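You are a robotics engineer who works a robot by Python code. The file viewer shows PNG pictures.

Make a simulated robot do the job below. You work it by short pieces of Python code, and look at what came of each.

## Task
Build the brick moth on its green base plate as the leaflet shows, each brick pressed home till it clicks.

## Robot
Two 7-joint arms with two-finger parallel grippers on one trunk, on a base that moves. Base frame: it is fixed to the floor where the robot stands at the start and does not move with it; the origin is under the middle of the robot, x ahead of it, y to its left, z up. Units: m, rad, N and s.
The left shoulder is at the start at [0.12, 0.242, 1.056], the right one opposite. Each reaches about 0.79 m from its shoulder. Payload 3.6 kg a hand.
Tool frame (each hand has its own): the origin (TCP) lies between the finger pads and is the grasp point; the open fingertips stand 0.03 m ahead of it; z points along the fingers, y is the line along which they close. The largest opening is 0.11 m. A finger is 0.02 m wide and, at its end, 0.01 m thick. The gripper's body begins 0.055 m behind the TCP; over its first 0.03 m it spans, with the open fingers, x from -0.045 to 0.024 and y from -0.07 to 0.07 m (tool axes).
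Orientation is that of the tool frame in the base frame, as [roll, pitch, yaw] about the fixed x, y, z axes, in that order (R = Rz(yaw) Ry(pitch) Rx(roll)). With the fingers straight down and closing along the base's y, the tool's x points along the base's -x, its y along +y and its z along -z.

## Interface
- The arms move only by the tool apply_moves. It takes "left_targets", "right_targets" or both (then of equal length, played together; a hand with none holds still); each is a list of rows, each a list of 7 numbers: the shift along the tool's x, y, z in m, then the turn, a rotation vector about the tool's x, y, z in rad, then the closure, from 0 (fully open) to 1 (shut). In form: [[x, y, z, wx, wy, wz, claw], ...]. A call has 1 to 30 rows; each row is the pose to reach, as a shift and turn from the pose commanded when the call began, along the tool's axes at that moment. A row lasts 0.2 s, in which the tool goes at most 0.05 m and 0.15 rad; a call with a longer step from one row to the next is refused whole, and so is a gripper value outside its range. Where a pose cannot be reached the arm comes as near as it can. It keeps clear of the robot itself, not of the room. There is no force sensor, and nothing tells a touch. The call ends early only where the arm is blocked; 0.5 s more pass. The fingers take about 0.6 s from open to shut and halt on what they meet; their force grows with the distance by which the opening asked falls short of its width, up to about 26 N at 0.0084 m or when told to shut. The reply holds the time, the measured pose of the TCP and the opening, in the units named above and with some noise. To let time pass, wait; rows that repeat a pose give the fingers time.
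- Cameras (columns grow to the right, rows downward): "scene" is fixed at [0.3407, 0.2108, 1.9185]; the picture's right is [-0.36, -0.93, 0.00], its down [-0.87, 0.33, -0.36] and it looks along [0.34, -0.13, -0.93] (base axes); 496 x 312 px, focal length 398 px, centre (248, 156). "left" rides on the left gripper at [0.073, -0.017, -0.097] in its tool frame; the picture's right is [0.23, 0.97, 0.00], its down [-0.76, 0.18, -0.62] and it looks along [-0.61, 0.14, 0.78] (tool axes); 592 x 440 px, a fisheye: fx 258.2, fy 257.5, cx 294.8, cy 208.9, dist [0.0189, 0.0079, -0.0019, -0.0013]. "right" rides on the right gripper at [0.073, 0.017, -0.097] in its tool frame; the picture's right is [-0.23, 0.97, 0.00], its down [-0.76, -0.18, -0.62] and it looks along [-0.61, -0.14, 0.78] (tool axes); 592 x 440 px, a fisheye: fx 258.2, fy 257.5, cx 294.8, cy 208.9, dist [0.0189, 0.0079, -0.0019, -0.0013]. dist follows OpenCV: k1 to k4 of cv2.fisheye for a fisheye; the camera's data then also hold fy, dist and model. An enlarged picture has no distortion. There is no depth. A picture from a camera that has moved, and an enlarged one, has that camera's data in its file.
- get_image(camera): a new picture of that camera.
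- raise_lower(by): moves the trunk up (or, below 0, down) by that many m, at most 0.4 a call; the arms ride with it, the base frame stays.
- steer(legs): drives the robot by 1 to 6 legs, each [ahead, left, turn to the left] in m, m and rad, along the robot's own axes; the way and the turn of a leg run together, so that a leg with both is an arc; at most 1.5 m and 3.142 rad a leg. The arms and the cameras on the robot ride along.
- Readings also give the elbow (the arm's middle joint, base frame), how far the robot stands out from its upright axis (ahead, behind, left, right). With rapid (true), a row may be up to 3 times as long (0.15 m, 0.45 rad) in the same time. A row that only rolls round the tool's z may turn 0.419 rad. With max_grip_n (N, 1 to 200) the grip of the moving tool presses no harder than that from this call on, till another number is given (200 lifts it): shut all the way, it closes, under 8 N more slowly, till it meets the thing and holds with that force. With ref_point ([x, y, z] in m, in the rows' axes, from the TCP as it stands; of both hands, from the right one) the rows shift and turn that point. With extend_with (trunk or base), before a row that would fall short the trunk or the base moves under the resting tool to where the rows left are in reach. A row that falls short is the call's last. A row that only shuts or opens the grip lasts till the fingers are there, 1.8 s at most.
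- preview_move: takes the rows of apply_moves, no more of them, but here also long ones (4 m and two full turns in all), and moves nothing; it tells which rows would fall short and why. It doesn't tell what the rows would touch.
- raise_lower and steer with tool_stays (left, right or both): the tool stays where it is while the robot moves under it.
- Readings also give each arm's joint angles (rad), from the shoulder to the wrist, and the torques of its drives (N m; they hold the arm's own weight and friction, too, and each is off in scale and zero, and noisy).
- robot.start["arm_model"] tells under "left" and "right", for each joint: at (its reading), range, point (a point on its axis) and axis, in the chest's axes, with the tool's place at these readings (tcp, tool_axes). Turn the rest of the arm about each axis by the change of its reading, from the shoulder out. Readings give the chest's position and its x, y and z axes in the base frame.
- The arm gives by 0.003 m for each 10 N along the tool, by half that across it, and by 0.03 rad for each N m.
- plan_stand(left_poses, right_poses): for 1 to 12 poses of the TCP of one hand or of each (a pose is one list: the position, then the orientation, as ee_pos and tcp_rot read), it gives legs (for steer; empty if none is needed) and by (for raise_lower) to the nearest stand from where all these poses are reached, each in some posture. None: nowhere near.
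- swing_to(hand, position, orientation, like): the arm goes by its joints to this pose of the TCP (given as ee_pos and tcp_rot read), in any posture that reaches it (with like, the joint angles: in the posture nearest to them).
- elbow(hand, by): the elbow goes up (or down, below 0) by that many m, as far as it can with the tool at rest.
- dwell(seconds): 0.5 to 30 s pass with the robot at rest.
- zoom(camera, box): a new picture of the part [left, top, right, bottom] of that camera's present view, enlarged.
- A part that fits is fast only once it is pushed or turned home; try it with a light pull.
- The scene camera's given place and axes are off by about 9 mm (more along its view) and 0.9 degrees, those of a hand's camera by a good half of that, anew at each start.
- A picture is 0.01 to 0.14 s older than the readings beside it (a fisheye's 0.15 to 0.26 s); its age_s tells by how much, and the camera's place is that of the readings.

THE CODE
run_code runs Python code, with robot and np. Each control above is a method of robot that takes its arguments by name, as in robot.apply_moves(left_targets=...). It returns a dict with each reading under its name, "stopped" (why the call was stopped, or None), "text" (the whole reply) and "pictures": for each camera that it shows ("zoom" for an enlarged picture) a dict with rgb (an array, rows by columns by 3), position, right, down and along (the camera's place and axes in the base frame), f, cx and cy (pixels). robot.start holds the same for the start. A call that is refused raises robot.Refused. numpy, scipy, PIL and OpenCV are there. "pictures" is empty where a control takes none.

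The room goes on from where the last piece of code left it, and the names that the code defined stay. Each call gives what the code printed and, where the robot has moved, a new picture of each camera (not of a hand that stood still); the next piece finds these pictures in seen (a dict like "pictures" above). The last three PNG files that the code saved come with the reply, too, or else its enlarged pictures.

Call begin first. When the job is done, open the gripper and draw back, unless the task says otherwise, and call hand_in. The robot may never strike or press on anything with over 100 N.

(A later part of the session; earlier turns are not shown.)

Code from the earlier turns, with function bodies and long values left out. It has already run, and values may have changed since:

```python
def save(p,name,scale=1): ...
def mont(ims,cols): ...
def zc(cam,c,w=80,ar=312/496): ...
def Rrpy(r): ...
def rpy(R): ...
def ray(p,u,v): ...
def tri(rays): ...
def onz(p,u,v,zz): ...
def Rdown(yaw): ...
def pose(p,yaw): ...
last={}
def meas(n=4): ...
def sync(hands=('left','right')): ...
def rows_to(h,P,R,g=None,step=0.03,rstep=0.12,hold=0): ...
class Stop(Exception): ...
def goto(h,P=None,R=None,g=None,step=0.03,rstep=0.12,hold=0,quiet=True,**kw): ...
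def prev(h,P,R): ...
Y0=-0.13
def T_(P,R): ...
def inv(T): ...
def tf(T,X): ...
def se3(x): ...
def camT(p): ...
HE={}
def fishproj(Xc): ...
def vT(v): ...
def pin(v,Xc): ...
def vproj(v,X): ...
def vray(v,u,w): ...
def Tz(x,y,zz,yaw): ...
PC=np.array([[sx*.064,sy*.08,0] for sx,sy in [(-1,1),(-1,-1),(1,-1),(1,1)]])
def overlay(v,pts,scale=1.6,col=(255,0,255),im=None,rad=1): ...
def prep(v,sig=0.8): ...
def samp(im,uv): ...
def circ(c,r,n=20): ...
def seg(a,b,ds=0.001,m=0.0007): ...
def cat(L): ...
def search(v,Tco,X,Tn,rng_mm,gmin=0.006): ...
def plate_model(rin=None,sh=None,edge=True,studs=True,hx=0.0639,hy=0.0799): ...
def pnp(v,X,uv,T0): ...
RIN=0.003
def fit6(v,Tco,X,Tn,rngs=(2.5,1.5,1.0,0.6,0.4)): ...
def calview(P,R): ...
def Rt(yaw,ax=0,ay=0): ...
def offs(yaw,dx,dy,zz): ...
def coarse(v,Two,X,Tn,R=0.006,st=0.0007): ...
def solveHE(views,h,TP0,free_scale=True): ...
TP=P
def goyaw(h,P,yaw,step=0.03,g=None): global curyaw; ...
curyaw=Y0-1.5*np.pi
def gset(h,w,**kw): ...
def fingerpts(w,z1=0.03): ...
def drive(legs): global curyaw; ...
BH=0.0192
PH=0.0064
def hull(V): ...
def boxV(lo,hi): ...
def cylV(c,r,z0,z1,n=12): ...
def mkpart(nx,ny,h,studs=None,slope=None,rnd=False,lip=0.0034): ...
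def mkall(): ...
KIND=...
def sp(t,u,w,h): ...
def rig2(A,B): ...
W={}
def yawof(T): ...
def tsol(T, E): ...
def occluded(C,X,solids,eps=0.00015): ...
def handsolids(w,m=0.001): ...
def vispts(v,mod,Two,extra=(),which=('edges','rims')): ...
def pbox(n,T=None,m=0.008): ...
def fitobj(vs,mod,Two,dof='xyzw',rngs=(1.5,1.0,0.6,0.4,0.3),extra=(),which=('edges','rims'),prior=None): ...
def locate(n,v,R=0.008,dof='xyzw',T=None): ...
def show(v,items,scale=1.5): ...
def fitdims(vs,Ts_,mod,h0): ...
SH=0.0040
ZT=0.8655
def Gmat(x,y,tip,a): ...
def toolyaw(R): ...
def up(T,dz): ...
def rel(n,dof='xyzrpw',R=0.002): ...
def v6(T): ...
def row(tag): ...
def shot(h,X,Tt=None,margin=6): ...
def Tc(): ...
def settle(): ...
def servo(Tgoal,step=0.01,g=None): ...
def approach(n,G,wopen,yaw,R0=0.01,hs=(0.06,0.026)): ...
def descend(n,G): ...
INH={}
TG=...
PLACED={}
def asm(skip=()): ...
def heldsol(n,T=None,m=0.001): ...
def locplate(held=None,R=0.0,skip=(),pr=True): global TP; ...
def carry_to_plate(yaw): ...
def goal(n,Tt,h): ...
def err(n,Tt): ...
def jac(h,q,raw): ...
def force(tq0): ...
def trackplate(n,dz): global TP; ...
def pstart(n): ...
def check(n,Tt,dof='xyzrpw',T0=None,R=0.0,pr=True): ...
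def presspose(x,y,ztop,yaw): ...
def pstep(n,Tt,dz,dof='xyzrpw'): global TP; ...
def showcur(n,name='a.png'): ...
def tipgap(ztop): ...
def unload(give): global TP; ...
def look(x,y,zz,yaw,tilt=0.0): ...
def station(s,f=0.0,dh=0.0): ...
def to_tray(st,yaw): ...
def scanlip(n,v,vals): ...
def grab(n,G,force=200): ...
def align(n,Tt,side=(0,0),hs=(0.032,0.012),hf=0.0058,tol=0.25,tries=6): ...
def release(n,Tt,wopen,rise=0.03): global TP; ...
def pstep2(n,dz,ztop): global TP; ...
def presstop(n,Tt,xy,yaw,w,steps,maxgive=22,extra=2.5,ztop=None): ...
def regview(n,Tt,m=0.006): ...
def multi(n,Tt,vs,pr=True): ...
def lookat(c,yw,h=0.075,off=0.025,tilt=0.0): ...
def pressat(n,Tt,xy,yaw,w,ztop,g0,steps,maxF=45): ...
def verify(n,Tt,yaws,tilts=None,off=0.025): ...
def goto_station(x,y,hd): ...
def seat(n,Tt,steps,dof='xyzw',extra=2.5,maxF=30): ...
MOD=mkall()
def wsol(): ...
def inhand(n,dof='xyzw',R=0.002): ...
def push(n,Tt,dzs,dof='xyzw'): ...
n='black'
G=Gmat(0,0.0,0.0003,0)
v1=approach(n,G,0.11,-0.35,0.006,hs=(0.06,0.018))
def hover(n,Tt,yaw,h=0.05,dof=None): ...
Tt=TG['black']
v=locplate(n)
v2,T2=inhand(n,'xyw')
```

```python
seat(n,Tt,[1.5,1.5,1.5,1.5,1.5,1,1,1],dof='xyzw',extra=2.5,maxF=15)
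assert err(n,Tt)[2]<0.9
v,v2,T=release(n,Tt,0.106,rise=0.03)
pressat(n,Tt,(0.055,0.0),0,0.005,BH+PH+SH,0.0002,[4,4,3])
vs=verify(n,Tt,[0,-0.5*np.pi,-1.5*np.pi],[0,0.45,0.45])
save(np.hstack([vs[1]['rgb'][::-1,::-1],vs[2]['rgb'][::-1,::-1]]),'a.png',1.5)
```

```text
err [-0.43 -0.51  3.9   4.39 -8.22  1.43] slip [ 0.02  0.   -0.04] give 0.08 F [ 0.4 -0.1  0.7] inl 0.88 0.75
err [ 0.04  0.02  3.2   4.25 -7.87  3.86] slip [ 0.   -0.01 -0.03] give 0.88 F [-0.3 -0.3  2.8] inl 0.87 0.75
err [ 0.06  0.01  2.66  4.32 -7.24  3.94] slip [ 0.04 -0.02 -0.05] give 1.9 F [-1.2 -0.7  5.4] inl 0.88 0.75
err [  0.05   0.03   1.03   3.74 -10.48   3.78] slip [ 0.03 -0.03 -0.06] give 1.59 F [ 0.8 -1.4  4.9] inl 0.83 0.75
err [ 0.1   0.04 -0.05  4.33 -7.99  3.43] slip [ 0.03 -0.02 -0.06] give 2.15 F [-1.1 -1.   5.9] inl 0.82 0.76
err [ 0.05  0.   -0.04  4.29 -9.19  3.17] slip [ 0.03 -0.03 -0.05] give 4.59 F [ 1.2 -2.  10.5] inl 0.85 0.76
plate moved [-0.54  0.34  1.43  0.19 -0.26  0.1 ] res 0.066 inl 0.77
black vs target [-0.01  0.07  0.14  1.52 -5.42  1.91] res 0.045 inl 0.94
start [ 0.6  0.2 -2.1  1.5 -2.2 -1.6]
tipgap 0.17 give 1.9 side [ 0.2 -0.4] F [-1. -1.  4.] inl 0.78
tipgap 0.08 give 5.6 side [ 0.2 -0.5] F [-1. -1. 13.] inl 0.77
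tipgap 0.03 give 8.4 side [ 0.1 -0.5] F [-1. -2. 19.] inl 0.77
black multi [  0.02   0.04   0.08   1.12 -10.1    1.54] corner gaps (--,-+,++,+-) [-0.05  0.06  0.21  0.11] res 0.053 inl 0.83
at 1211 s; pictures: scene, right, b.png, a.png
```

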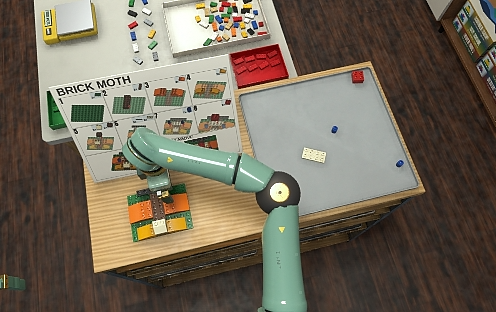

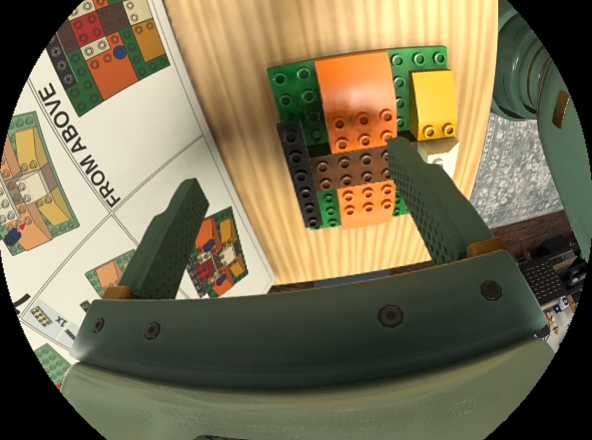

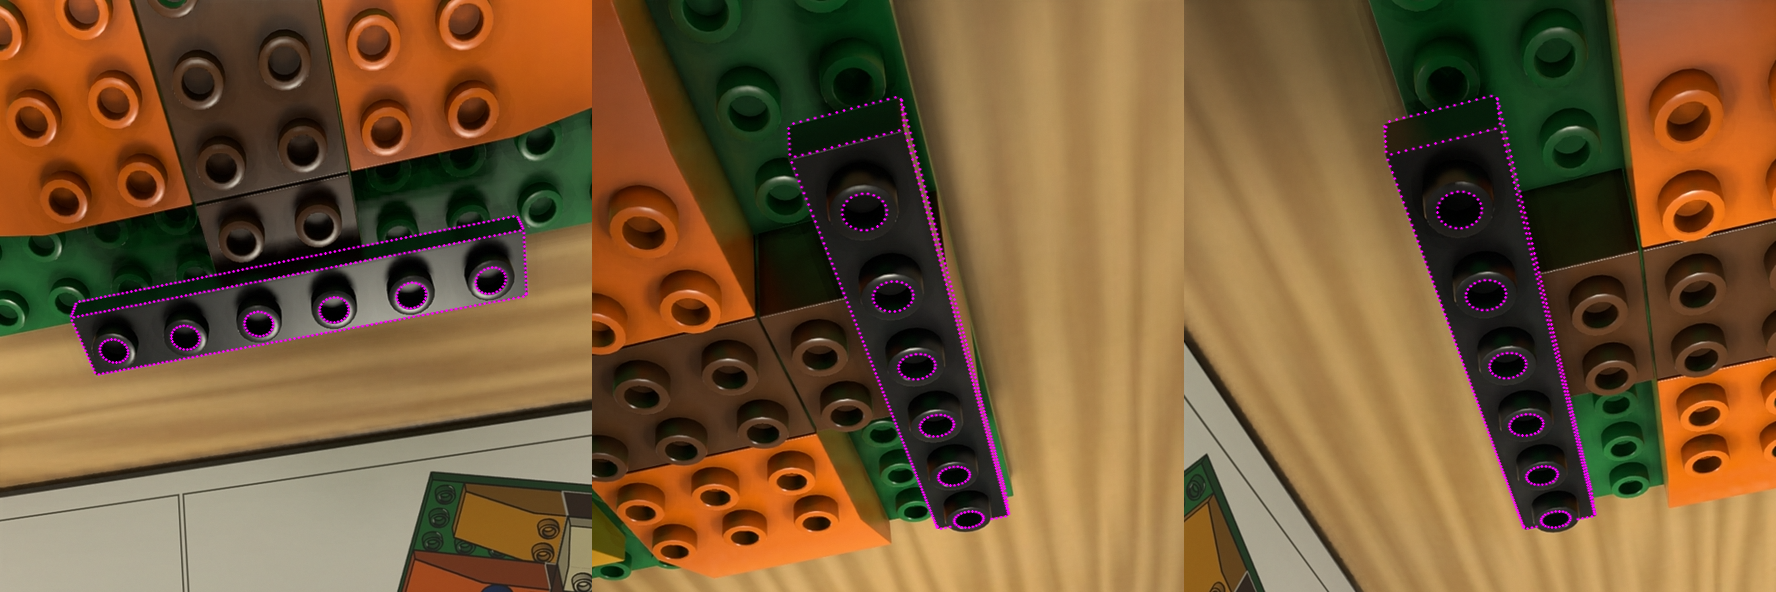

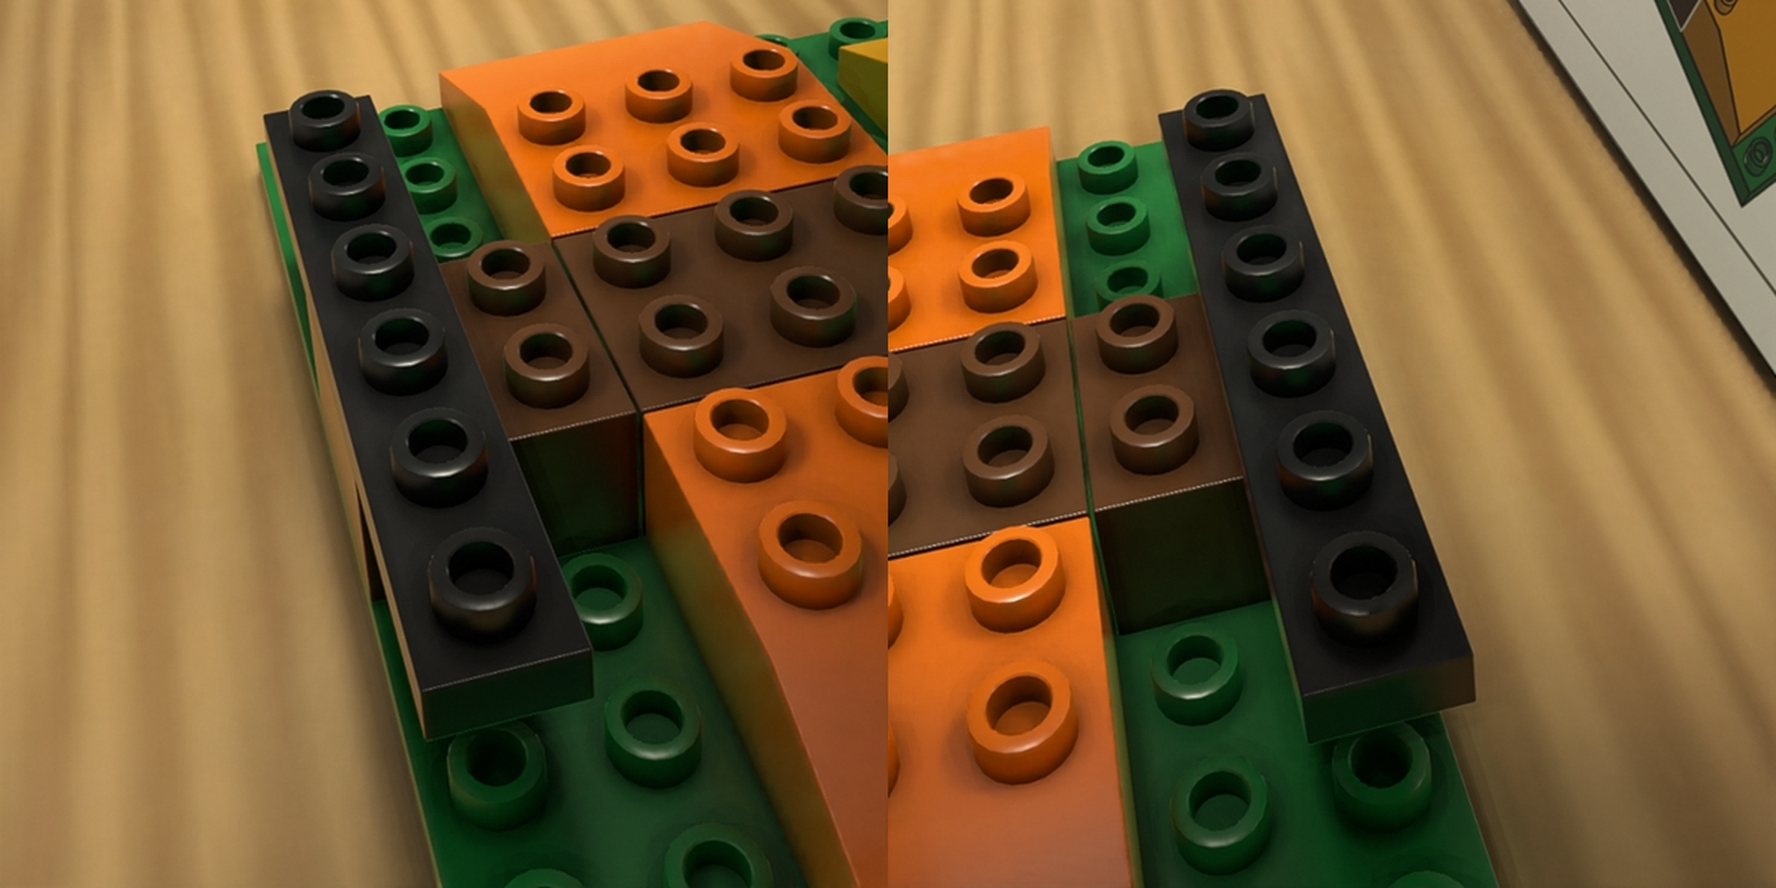

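```python
PLACED['black']=TG['black']
n='cream'; G=Gmat(0,0.0,0.0013,0)
to_tray(station(-0.32,0.02),-0.62)
v1=approach(n,G,0.080,-0.62,0.006,hs=(0.06,0.018))
v2=descend(n,G)
save(np.hstack([show(v1,[(MOD[KIND[n]],W[n])]),show(v2,[(MOD[KIND[n]],W[n])])]),'a.png')
```

```text
base [ 0.1301  0.1124 -0.126 ] right [ 0.6178 -0.0522  1.0098] yaw -0.6215926535897927
cream pos [ 659.9496 -117.9511  866.3157] rpy [ 0.      0.     -0.6142] res 0.023 inl 0.93
cream pos [ 660.6305 -118.0119  865.3726] rpy [ 0.      0.     -0.6183] res 0.041 inl 0.88
tool off (mm) [  0.59  -0.35 -18.94   0.     0.    -4.11] q [ 2.21   0.59  -1.904  1.698 -1.805  1.695 -2.135]
cream pos [ 659.9791 -118.3208  864.4868] rpy [ 0.      0.     -0.6231] res 0.048 inl 0.86
tool off (mm, mrad) [-0.35  0.63 -0.89  0.    0.   -4.82]
at 1231 s; pictures: scene, right, left, a.png
```

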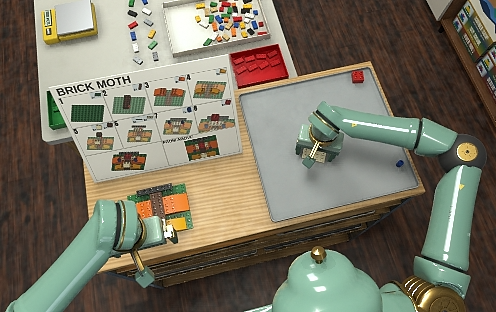

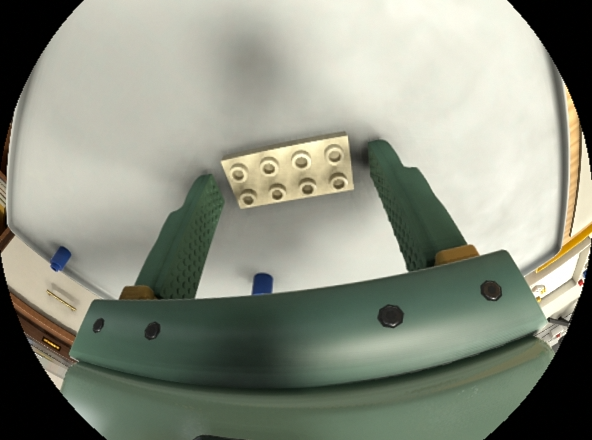

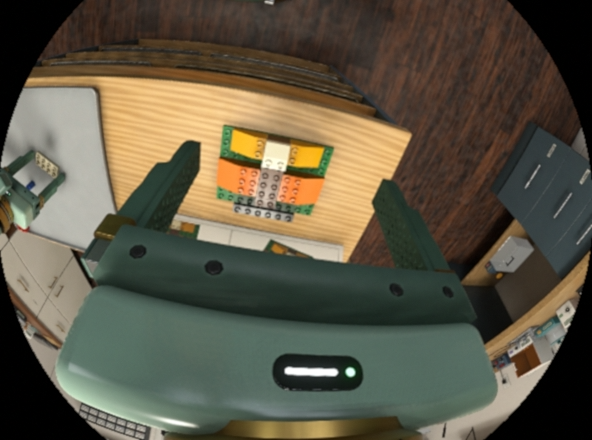

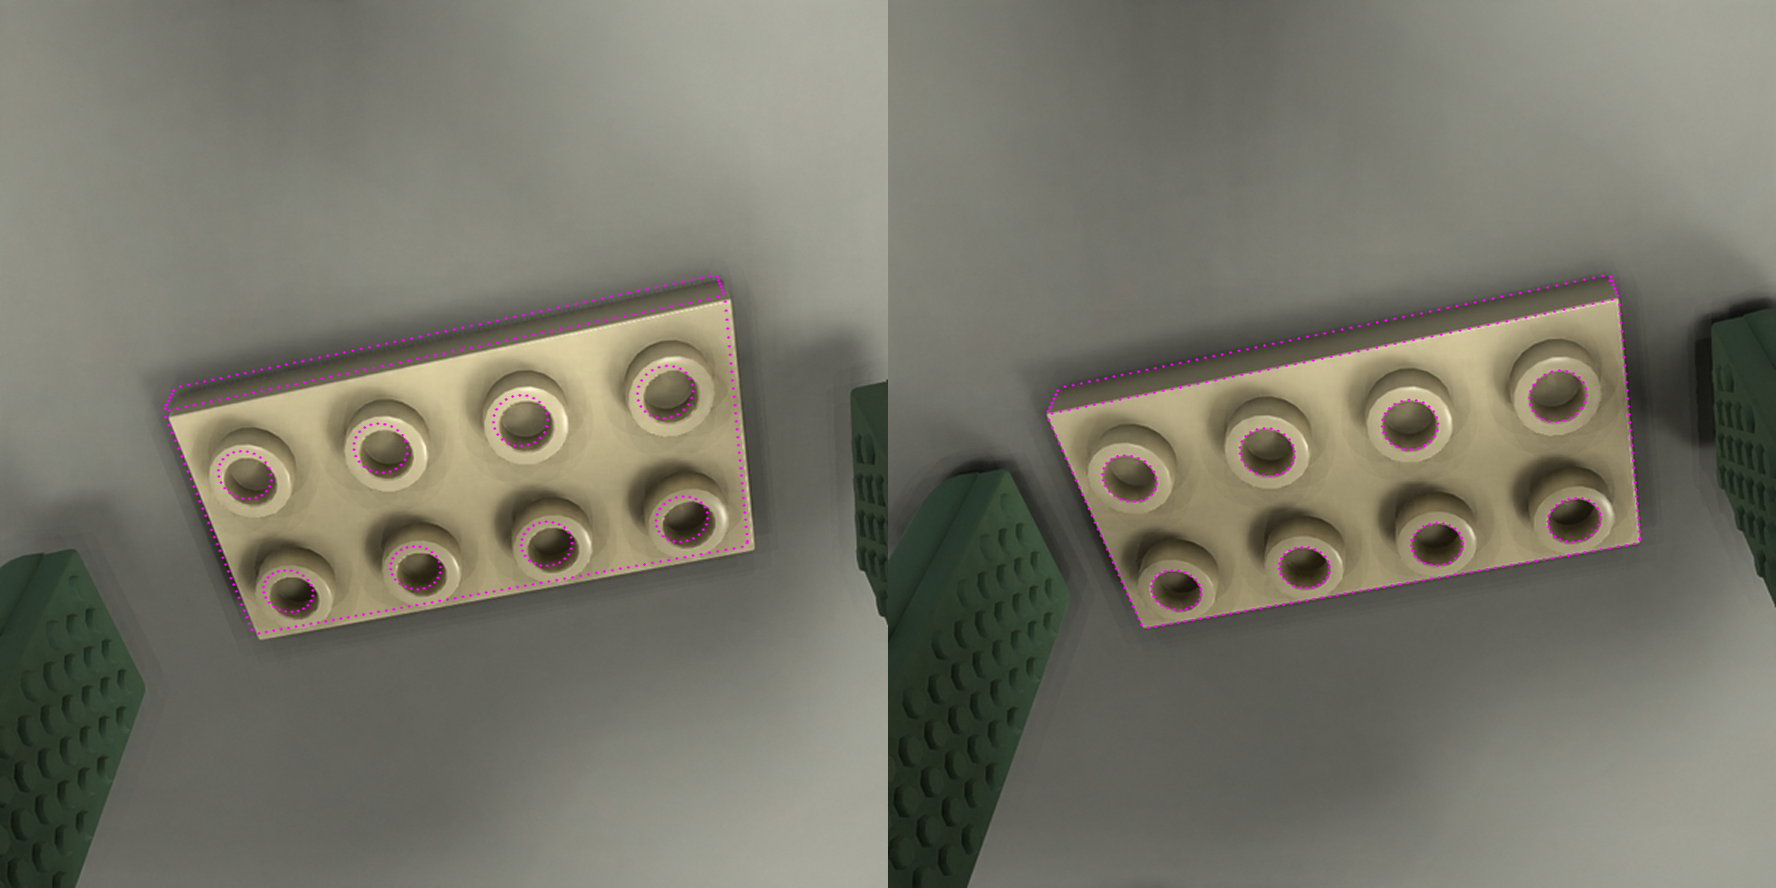

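```python
servo(up(W[n]@G,0.004)); v2=descend(n,G)
v2,T2=grab(n,G)
Tt=TG['cream']
v,v2,T2=hover(n,Tt,Y0,h=0.045)
e=align(n,Tt,(0,0),hs=(0.02,))
v=locplate(n); v2,T2=inhand(n,'xyw'); print(err(n,Tt).round(2))
save(np.hstack([show(v,[(asm(),TP)]),show(v2,[(MOD[KIND[n]],T2)])]),'a.png')
```

```text
cream pos [ 660.5087 -118.4122  864.7234] rpy [ 0.      0.     -0.6189] res 0.055 inl 0.87
tool off (mm, mrad) [ 0.48 -0.23  0.24 -0.   -0.    4.27]
in hand, vs nominal [-0.01  0.13  0.76 -0.   -0.    5.33] res 0.063 inl 0.89 w 62.5
in hand, vs nominal [-0.02  0.12  0.72 -0.   -0.    3.7 ] res 0.049 inl 0.97 w 62.5
6dof [-0.04  0.14  0.77  2.57  0.42  5.08]
base [ 0.1596  0.4234 -0.123 ] right [0.6429 0.2818 1.0098] yaw -0.12959265358979324
plate moved [ 0.73 -1.59 -0.54 -3.39  4.85 -2.53] res 0.059 inl 0.84
in hand, vs nominal [-0.    0.08  0.72  0.    0.    3.66] res 0.063 inl 0.91 w 62.5
[-1.03  1.37 45.62  3.39 -4.85  2.5 ] [ 2.262  0.239 -1.798  1.562 -1.716  1.754 -2.426]
0.02 err [ 0.16  0.15 20.01  3.23 -4.27  1.86]
near [ 0.32  0.66  8.63 -4.94  0.79  2.19]
0.0058 err [ 0.06  0.06  5.67  0.5   4.62 -2.92]
plate moved [ 0.04 -0.03  0.07 -0.01 -0.24 -0.12] res 0.084 inl 0.69
in hand, vs nominal [-0.02  0.08  0.72  0.    0.    4.  ] res 0.065 inl 0.89 w 62.5
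[ 0.01  0.09  5.6   0.5   4.86 -2.46]
at 1254 s; pictures: scene, right, left, a.png
```

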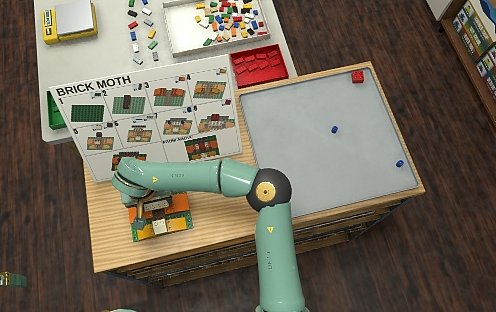

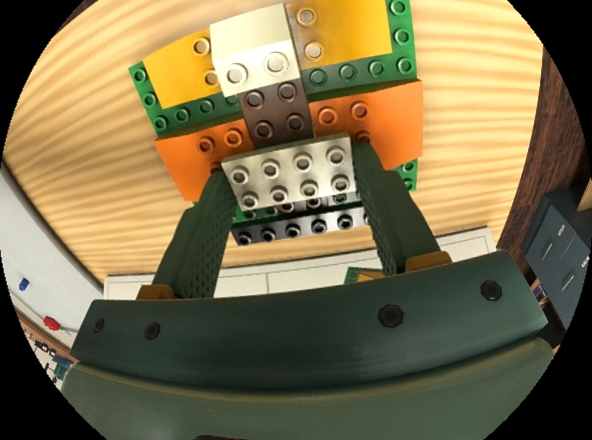

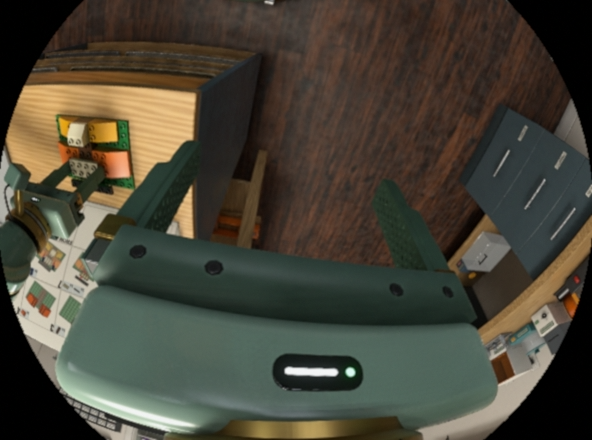

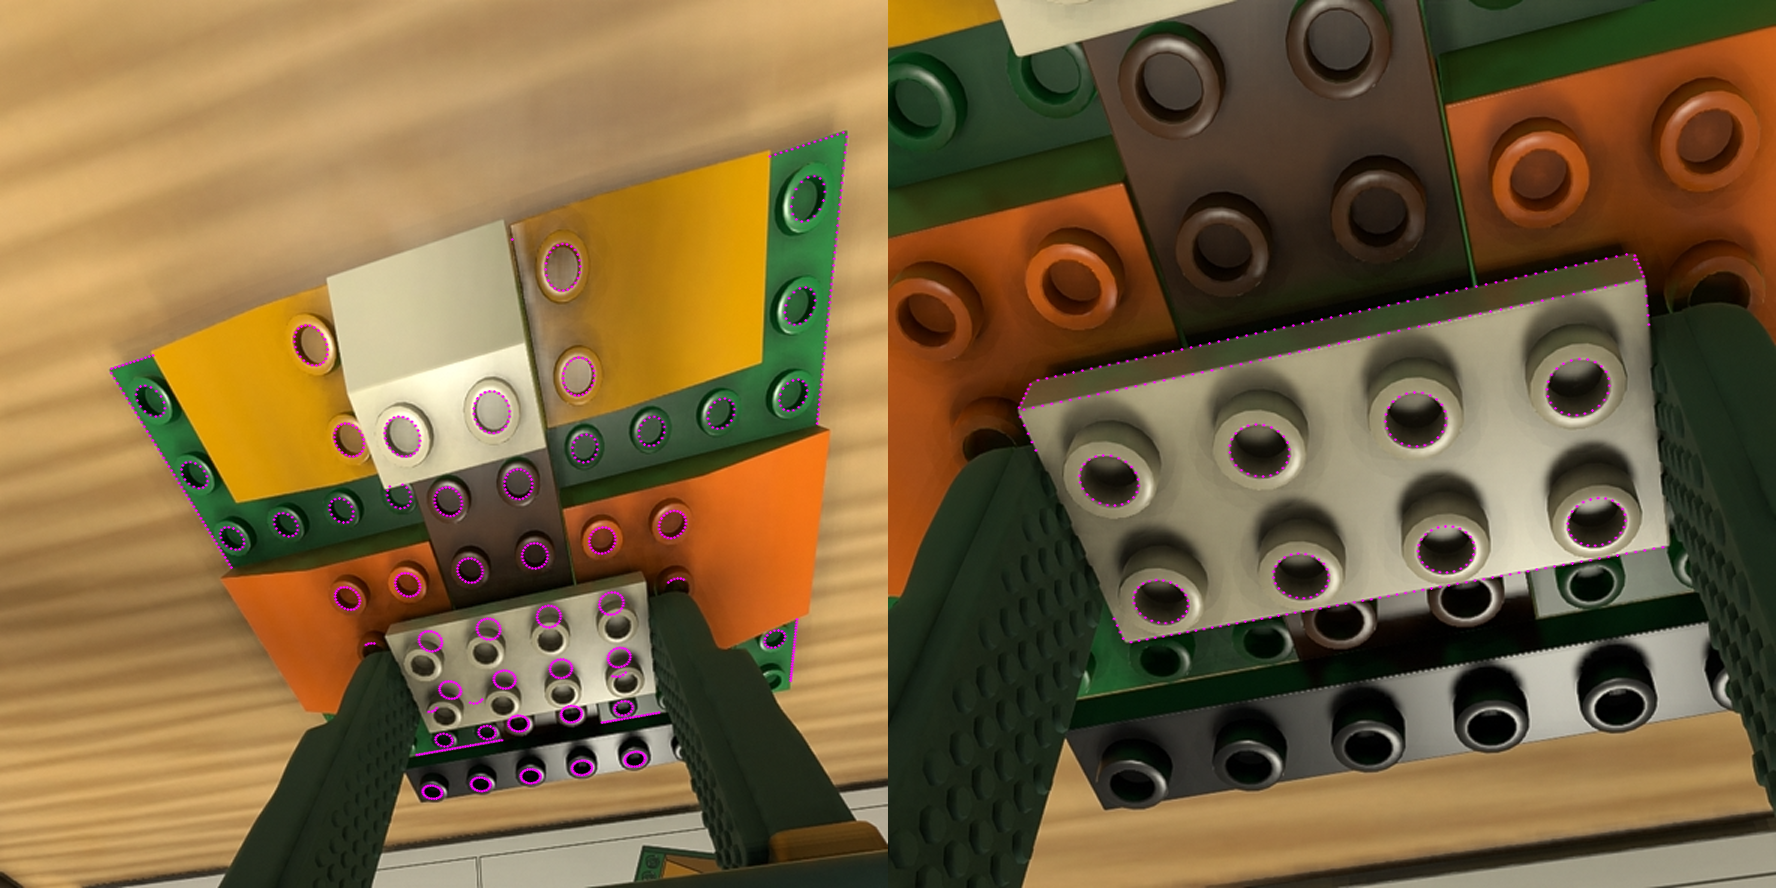

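```python
pstart(n)
v,v2,T=push(n,Tt,[2,2,2,2],'xyzw')
e=err(n,Tt); assert e[2]<3.8 and np.hypot(e[0],e[1])<0.6
v,v2,T=release(n,Tt,0.072)
presstop(n,Tt,(0.016,0),0,0.006,[4,4,3,2,1.5,1.5,1.5,1.5,1.5],extra=4)
vs=verify(n,Tt,[0,-0.5*np.pi,-1.5*np.pi],[0.3,0.45,0.45])
save(np.hstack([vs[0]['rgb'][::-1,::-1],vs[2]['rgb'][::-1,::-1]]),'a.png',1.5)
```

```text
err [-0.1  -0.    4.06  0.1   4.15 -0.33] slip [-0.08  0.04  0.18] give 0.28 F [ 0.2 -0.3 -0. ] inl 0.93 0.7
err [-0.09 -0.02  3.66  0.59  2.05 -0.27] slip [-0.08  0.03  0.17] give 1.85 F [ 0.8 -1.   3.8] inl 0.93 0.67
err [-0.09 -0.    3.6   0.36  2.91 -0.43] slip [-0.08  0.02  0.18] give 3.79 F [-1.3 -1.1  7.9] inl 0.94 0.68
err [-0.09 -0.02  3.46  2.64  0.63 -0.27] slip [-0.08  0.03  0.18] give 5.62 F [-0.3  1.  12.1] inl 0.93 0.68
plate moved [ 0.21 -0.51 -0.08  1.4  -2.    0.02] res 0.076 inl 0.75
cream vs target [-0.19  0.04  3.68  4.57  4.34  1.05] res 0.039 inl 1.0
start [-0.5  0.1 -1.6  1.7 -3.5 -4.9]
tipgap 3.35 give 2.0 side [-0.7 -0. ] F [ 1. -0.  4.] inl 0.75
tipgap 3.2 give 5.8 side [-0.8 -0.1] F [ 2. -0. 15.] inl 0.71
tipgap 3.04 give 8.6 side [-0.8 -0.1] F [ 0. -3. 19.] inl 0.73
tipgap 2.9 give 10.4 side [-0.8 -0.1] F [ 2. -1. 23.] inl 0.74
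tipgap 0.26 give 9.3 side [-0.8 -0.1] F [ 2. -1. 23.] inl 0.71
tipgap 0.21 give 13.3 side [-0.8 -0.1] F [ 2. -2. 31.] inl 0.7
cream multi [-0.06 -0.01  0.21 -1.14 -6.39  0.34] corner gaps (--,-+,++,+-) [0.15 0.07 0.27 0.35] res 0.064 inl 0.92
at 1318 s; pictures: scene, right, b.png, a.png
```

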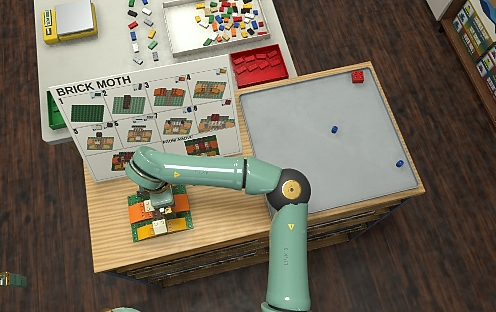

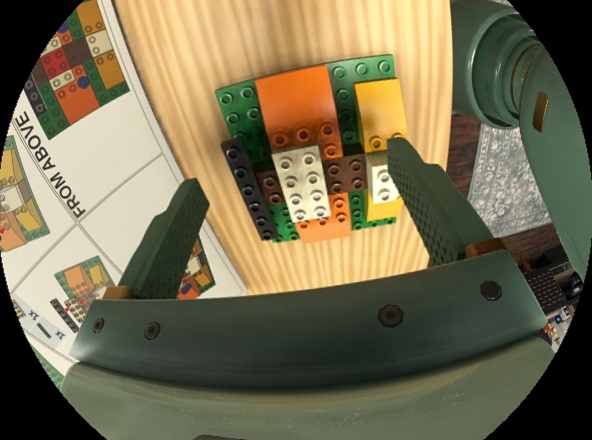

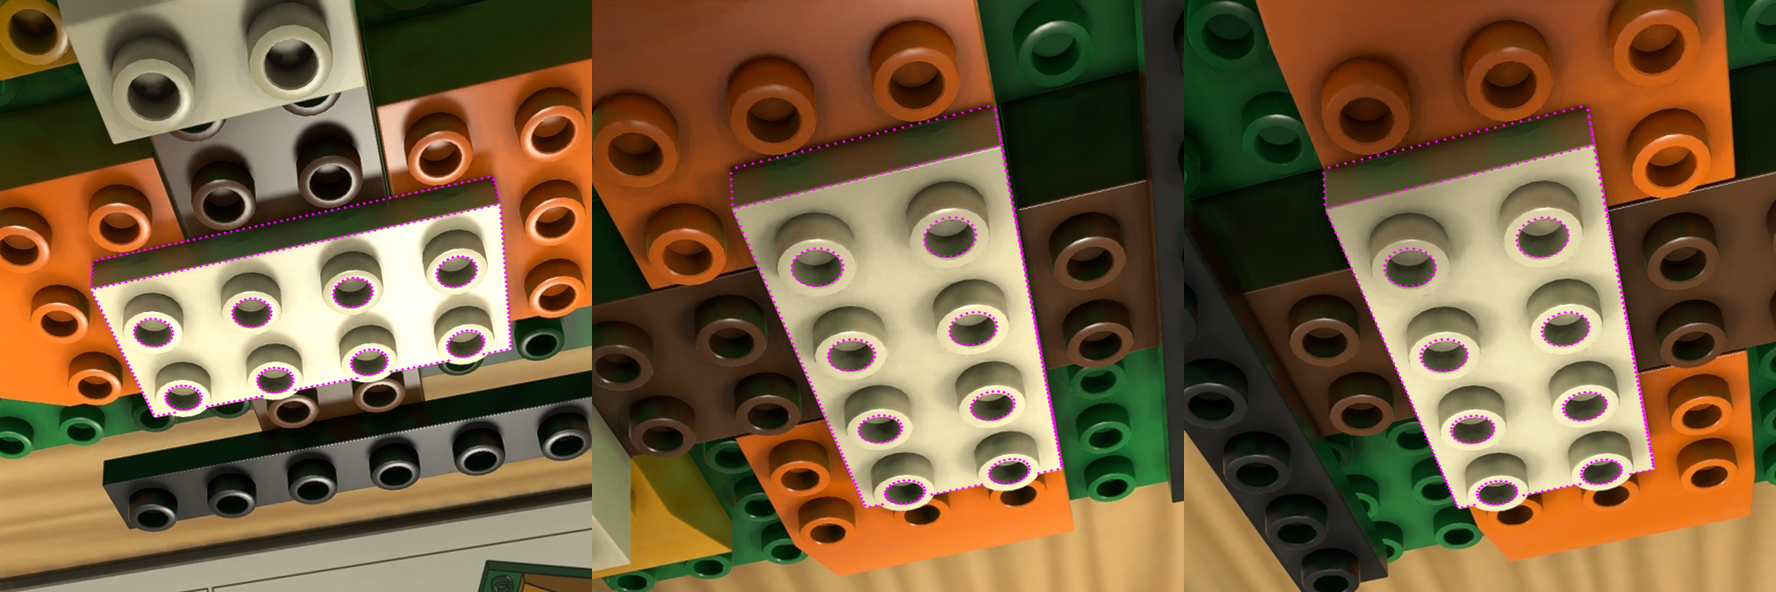

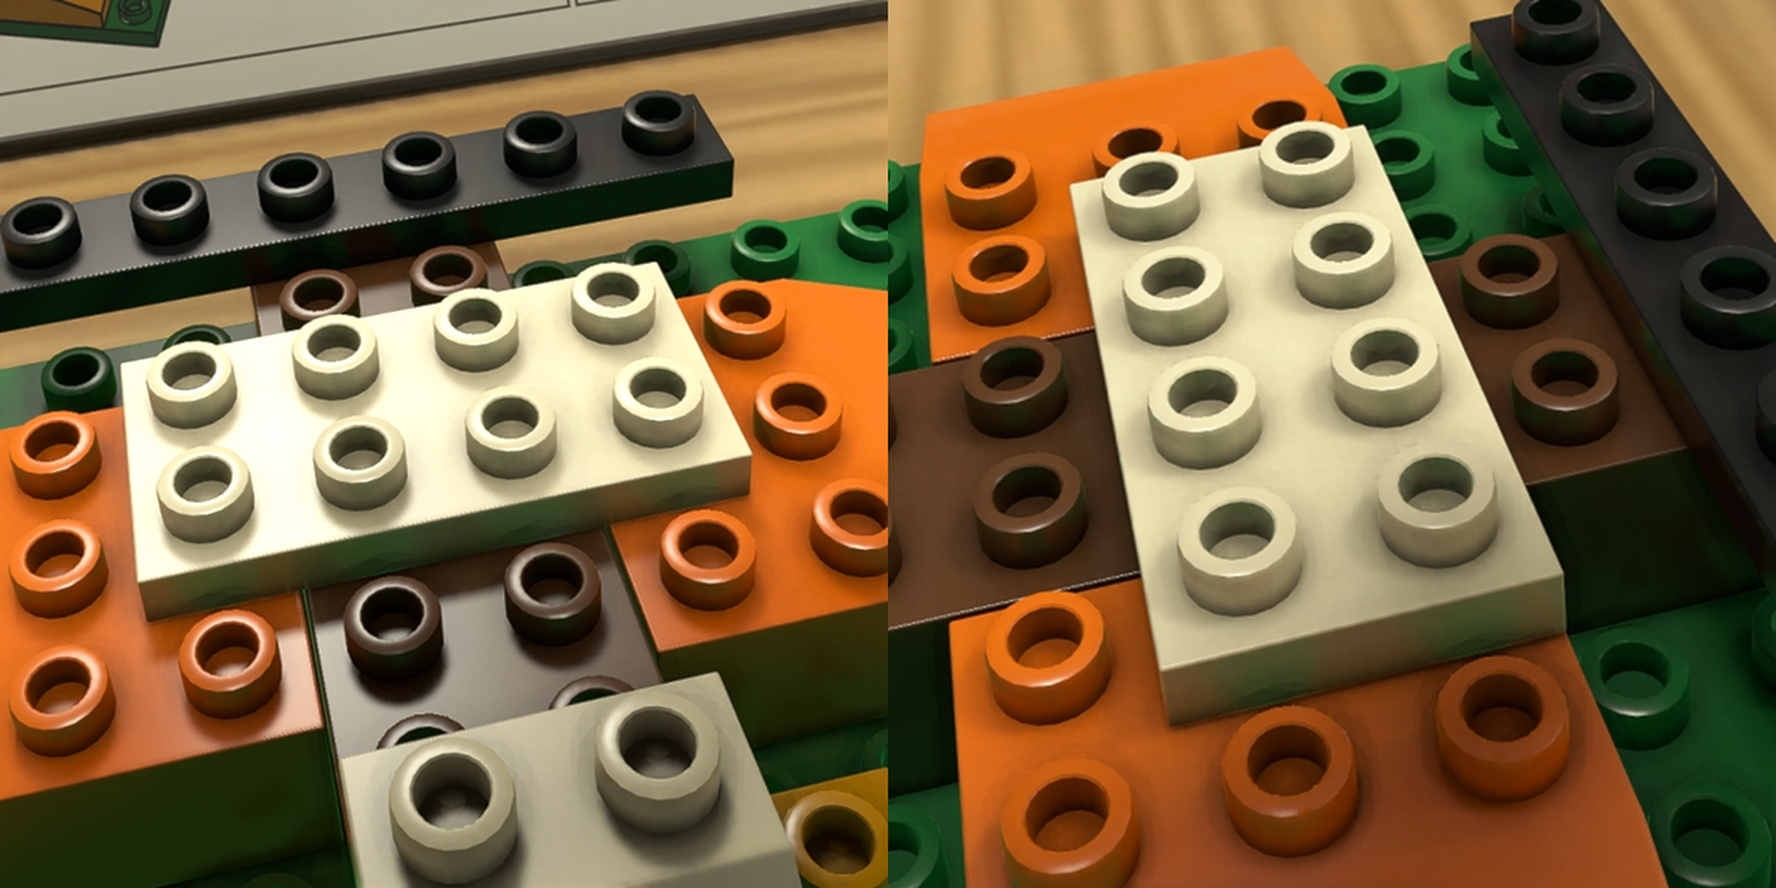

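```python
pressat(n,Tt,(0.027,0.0),0,0.038,BH+PH+SH,0.0002,[4,4,4,3])
vs=verify(n,Tt,[0,-0.5*np.pi,-1.5*np.pi],[0.3,0.45,0.45])
save(np.hstack([vs[1]['rgb'][::-1,::-1],vs[2]['rgb'][::-1,::-1]]),'a.png',1.5)
```

```text
start [-0.4  0.2 -1.3  1.7  1.2 -3. ]
tipgap 0.28 give 2.7 side [0.5 0.3] F [ 1. -1.  6.] inl 0.75
tipgap 0.15 give 6.5 side [0.4 0.3] F [ 1. -3. 15.] inl 0.74
tipgap 0.08 give 10.4 side [0.4 0.3] F [ 1. -3. 22.] inl 0.75
tipgap 0.0 give 13.3 side [0.4 0.3] F [ 1. -4. 28.] inl 0.75
cream multi [-0.02 -0.02  0.11 -1.64 -0.95  0.46] corner gaps (--,-+,++,+-) [0.14 0.04 0.07 0.17] res 0.065 inl 0.94
at 1367 s; pictures: scene, b.png, a.png
```

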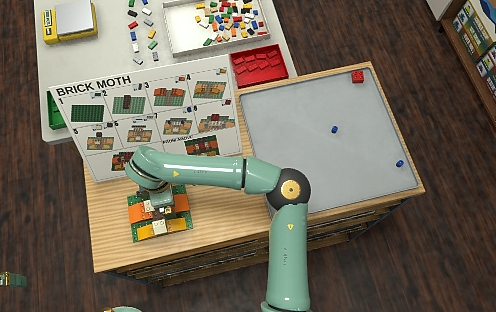

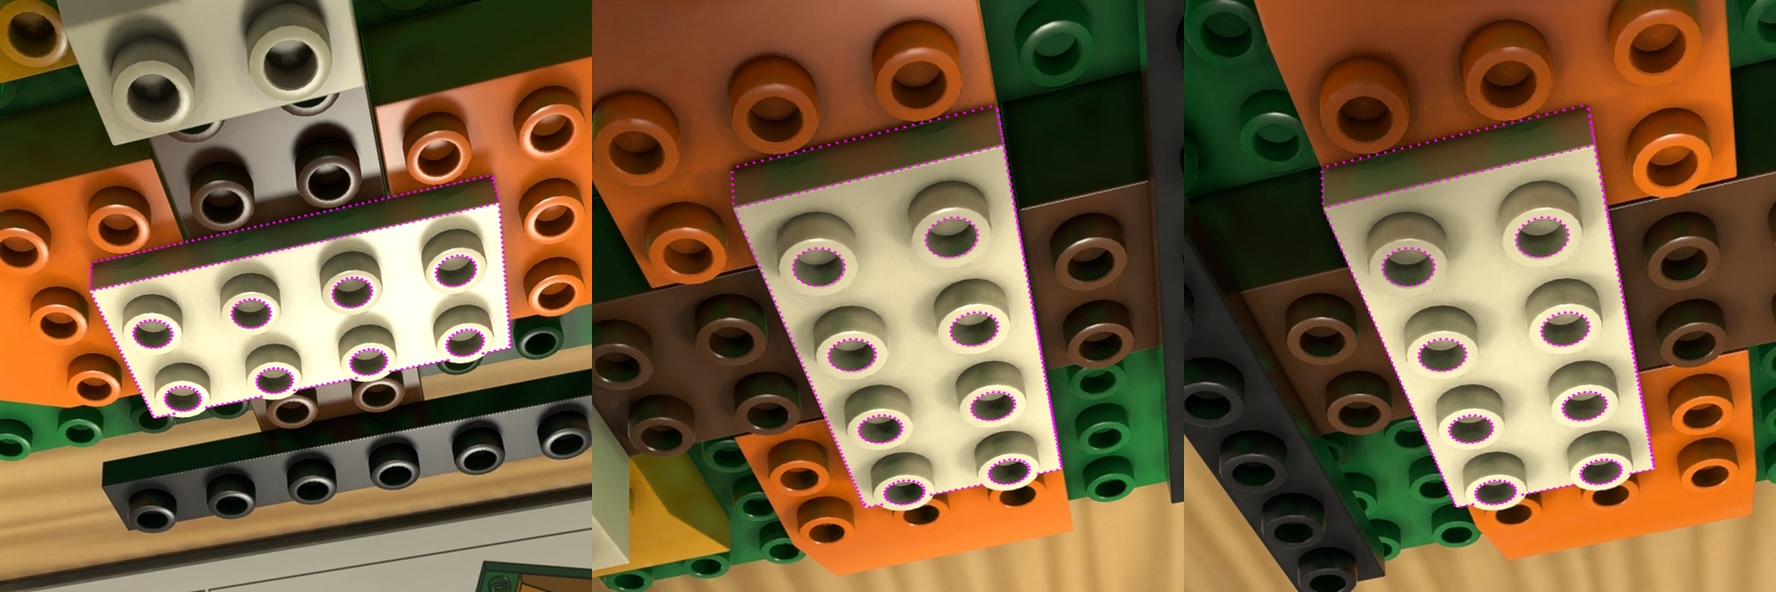

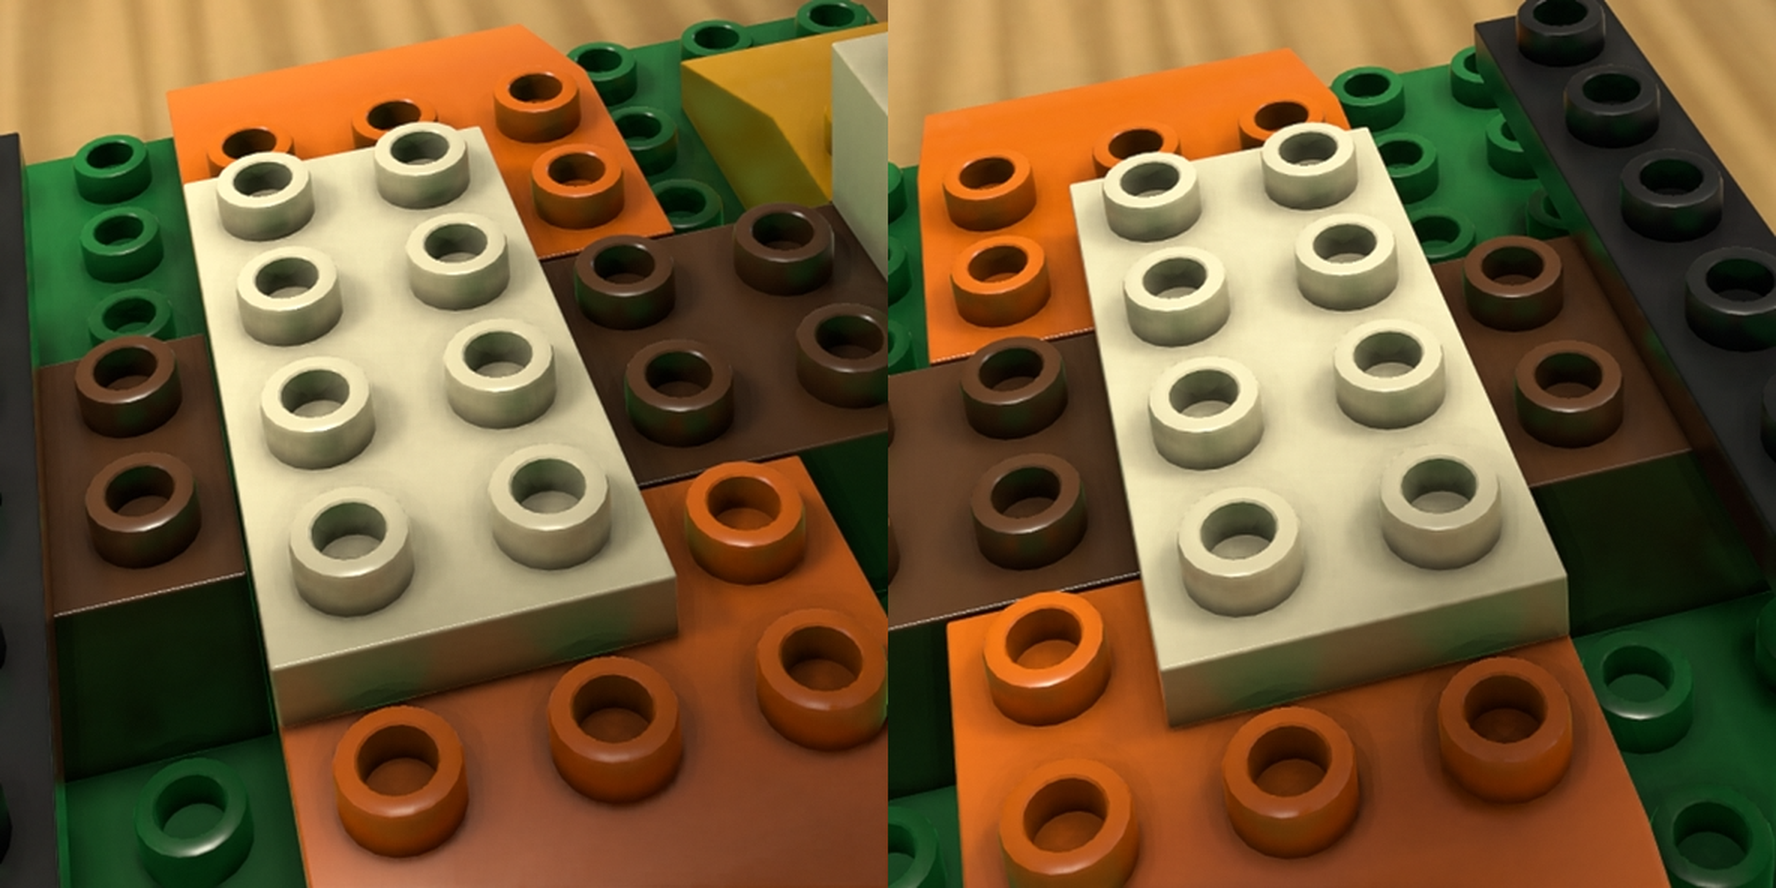

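```python
PLACED['cream']=TG['cream']
MOD['blue']['edges']=cat([circ((0,0,BH),0.0077,80),circ((0,0,0),0.0077,80)]); MOD['blue']['rims']=circ((0,0,BH+SH),RIN,40)
n='blue1'; G=Gmat(0,0.0,0.0078,-0.6)
to_tray(station(-0.42,0.03),-0.6)
v1=approach(n,G,0.032,-0.6,0.006,hs=(0.06,0.024))
v2=descend(n,G)
save(np.hstack([show(v1,[(MOD[KIND[n]],W[n])]),show(v2,[(MOD[KIND[n]],W[n])])]),'a.png')
```

```text
base [ 0.1303  0.0077 -0.135 ] right [ 0.6115 -0.1552  1.0092] yaw -0.6075926535897935
blue1 pos [ 709.1646 -203.2589  864.3387] rpy [0. 0. 0.] res 0.059 inl 0.98
blue1 pos [ 709.4894 -203.4333  864.2311] rpy [0. 0. 0.] res 0.068 inl 0.8
tool off (mm) [  0.37  -0.04 -24.11   0.     0.     0.  ] q [ 2.213  0.421 -1.908  1.408 -1.758  1.742 -2.3  ]
blue1 pos [ 709.8769 -204.3499  863.1532] rpy [0. 0. 0.] res 0.087 inl 0.84
tool off (mm, mrad) [ 0.84  0.54 -1.08 -0.   -0.    0.  ]
at 1388 s; pictures: scene, right, left, a.png
```

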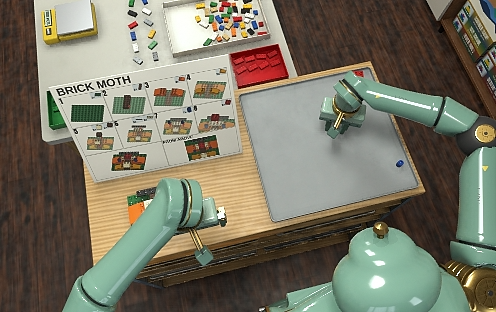

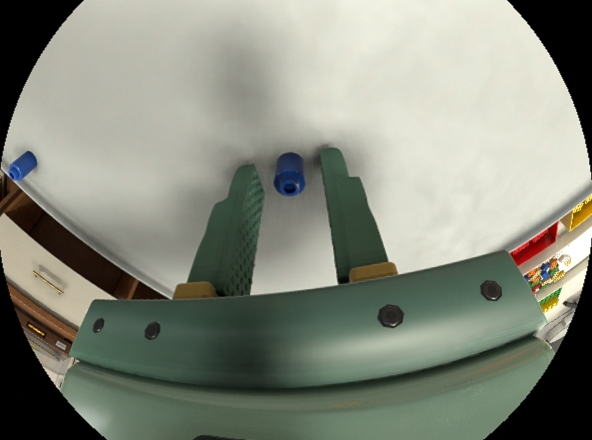

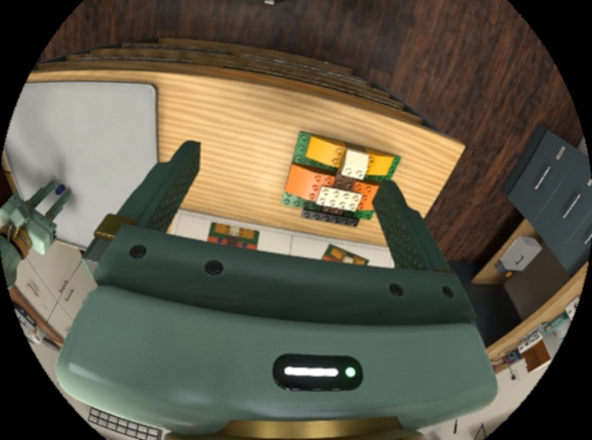

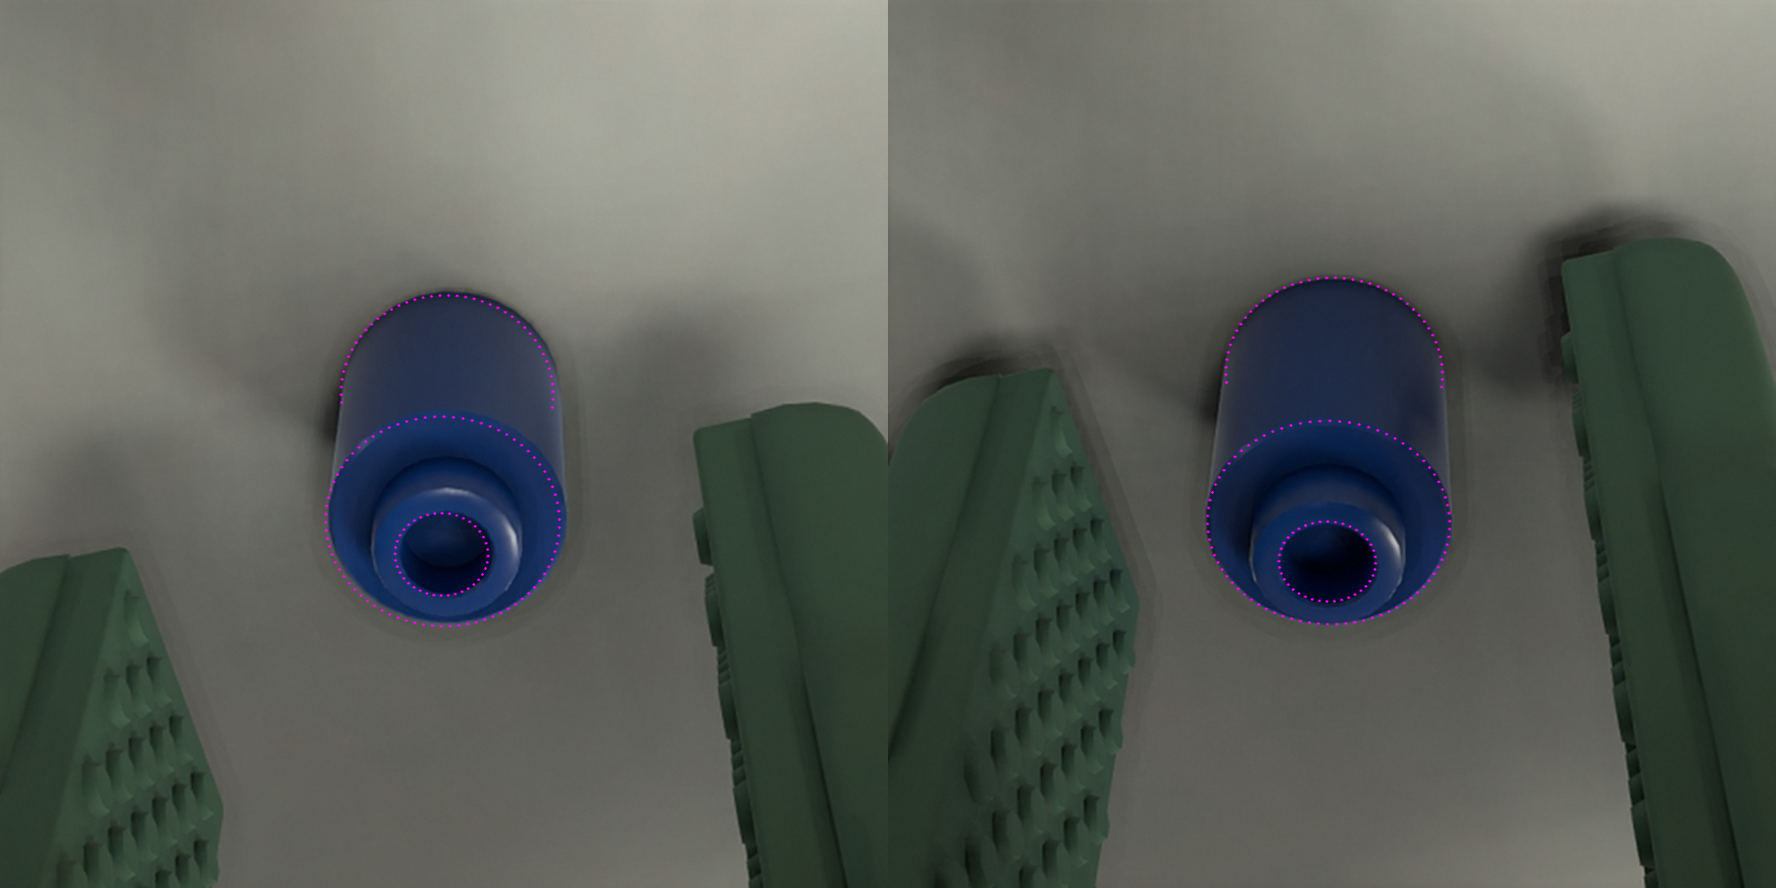

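```python
v2,T2=grab(n,G)
Tt=TG['blue_L']@Tz(0,0,0,0.6)
v,v2,T2=hover(n,Tt,Y0,h=0.045)
servo(goal(n,Tt,0.014),step=0.006); locplate(n,0.002)
HEL={}
def leftreg(held=None,R=0.012):
    """left camera's pose against the plate"""
    v=shot('left',tf(TP,np.r_[PC,PC*0.8+[0,0,0.03]]),margin=8); A=asm()
    ex=[tsol(Tc(),E) for E in handsolids(last['right_w'],0.002)]+(heldsol(held) if held else [])+[tsol(Tc(),hull(boxV((-.06,-.08,-.2),(.1,.08,-.07))))]
    best=None
    for dz in (0,-0.006,0.006):
        T=up(TP,dz); T=coarse(v,T,*[a[::3] for a in vispts(v,A,T,ex)],R,0.001)
        r=fitobj(v,A,T,'xyzrpw',rngs=(2,1.5,1.2,0.8,0.5,0.4,0.3),extra=ex)
        if best is None or r[2]>best[2]: best=r
        if r[2]>0.65: break
    print('left reg',v6(inv(TP)@best[0]).round(1),round(best[1],3),round(best[2],2))
    Tcw=TP@inv(best[0])@vT(v); HE['left']=inv(v['Tt'])@Tcw
    return v,ex
vl,ex=leftreg(n)
vl2=shot('left',pbox(n,Tc()@INH[n],0.008))
save(np.hstack([show(vl,[(asm(),TP)]),show(vl2,[(MOD['blue'],Tc()@INH[n])])]),'a.png')
```

```text
in hand, vs nominal [ 0.26 -0.32 -0.57 -0.   -0.    0.  ] res 0.076 inl 0.73 w 14.5
in hand, vs nominal [ 0.37 -0.41 -0.8  -0.    0.    0.  ] res 0.078 inl 0.75 w 14.5
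base [ 0.1559  0.4298 -0.132 ] right [0.6415 0.2827 1.0123] yaw -0.13759265358979317
plate moved [ 0.35  0.21  0.45 -2.78 -0.28  0.47] res 0.072 inl 0.77
in hand, vs nominal [ 0.46 -0.41 -0.8   0.    0.    0.  ] res 0.114 inl 0.58 w 14.5
[-0.39 -0.14 44.67  2.46 -1.34 -0.47] [ 2.297  0.152 -1.765  1.543 -1.682  1.77  -2.367]
plate moved [ 0.45 -0.22 -0.35 -2.82 -0.13  0.55] res 0.083 inl 0.69
left reg [  5.2  -0.5  -2.1  -2.4 -16.2  -5.2] 0.129 0.51
at 1407 s; pictures: scene, right, left, a.png
```

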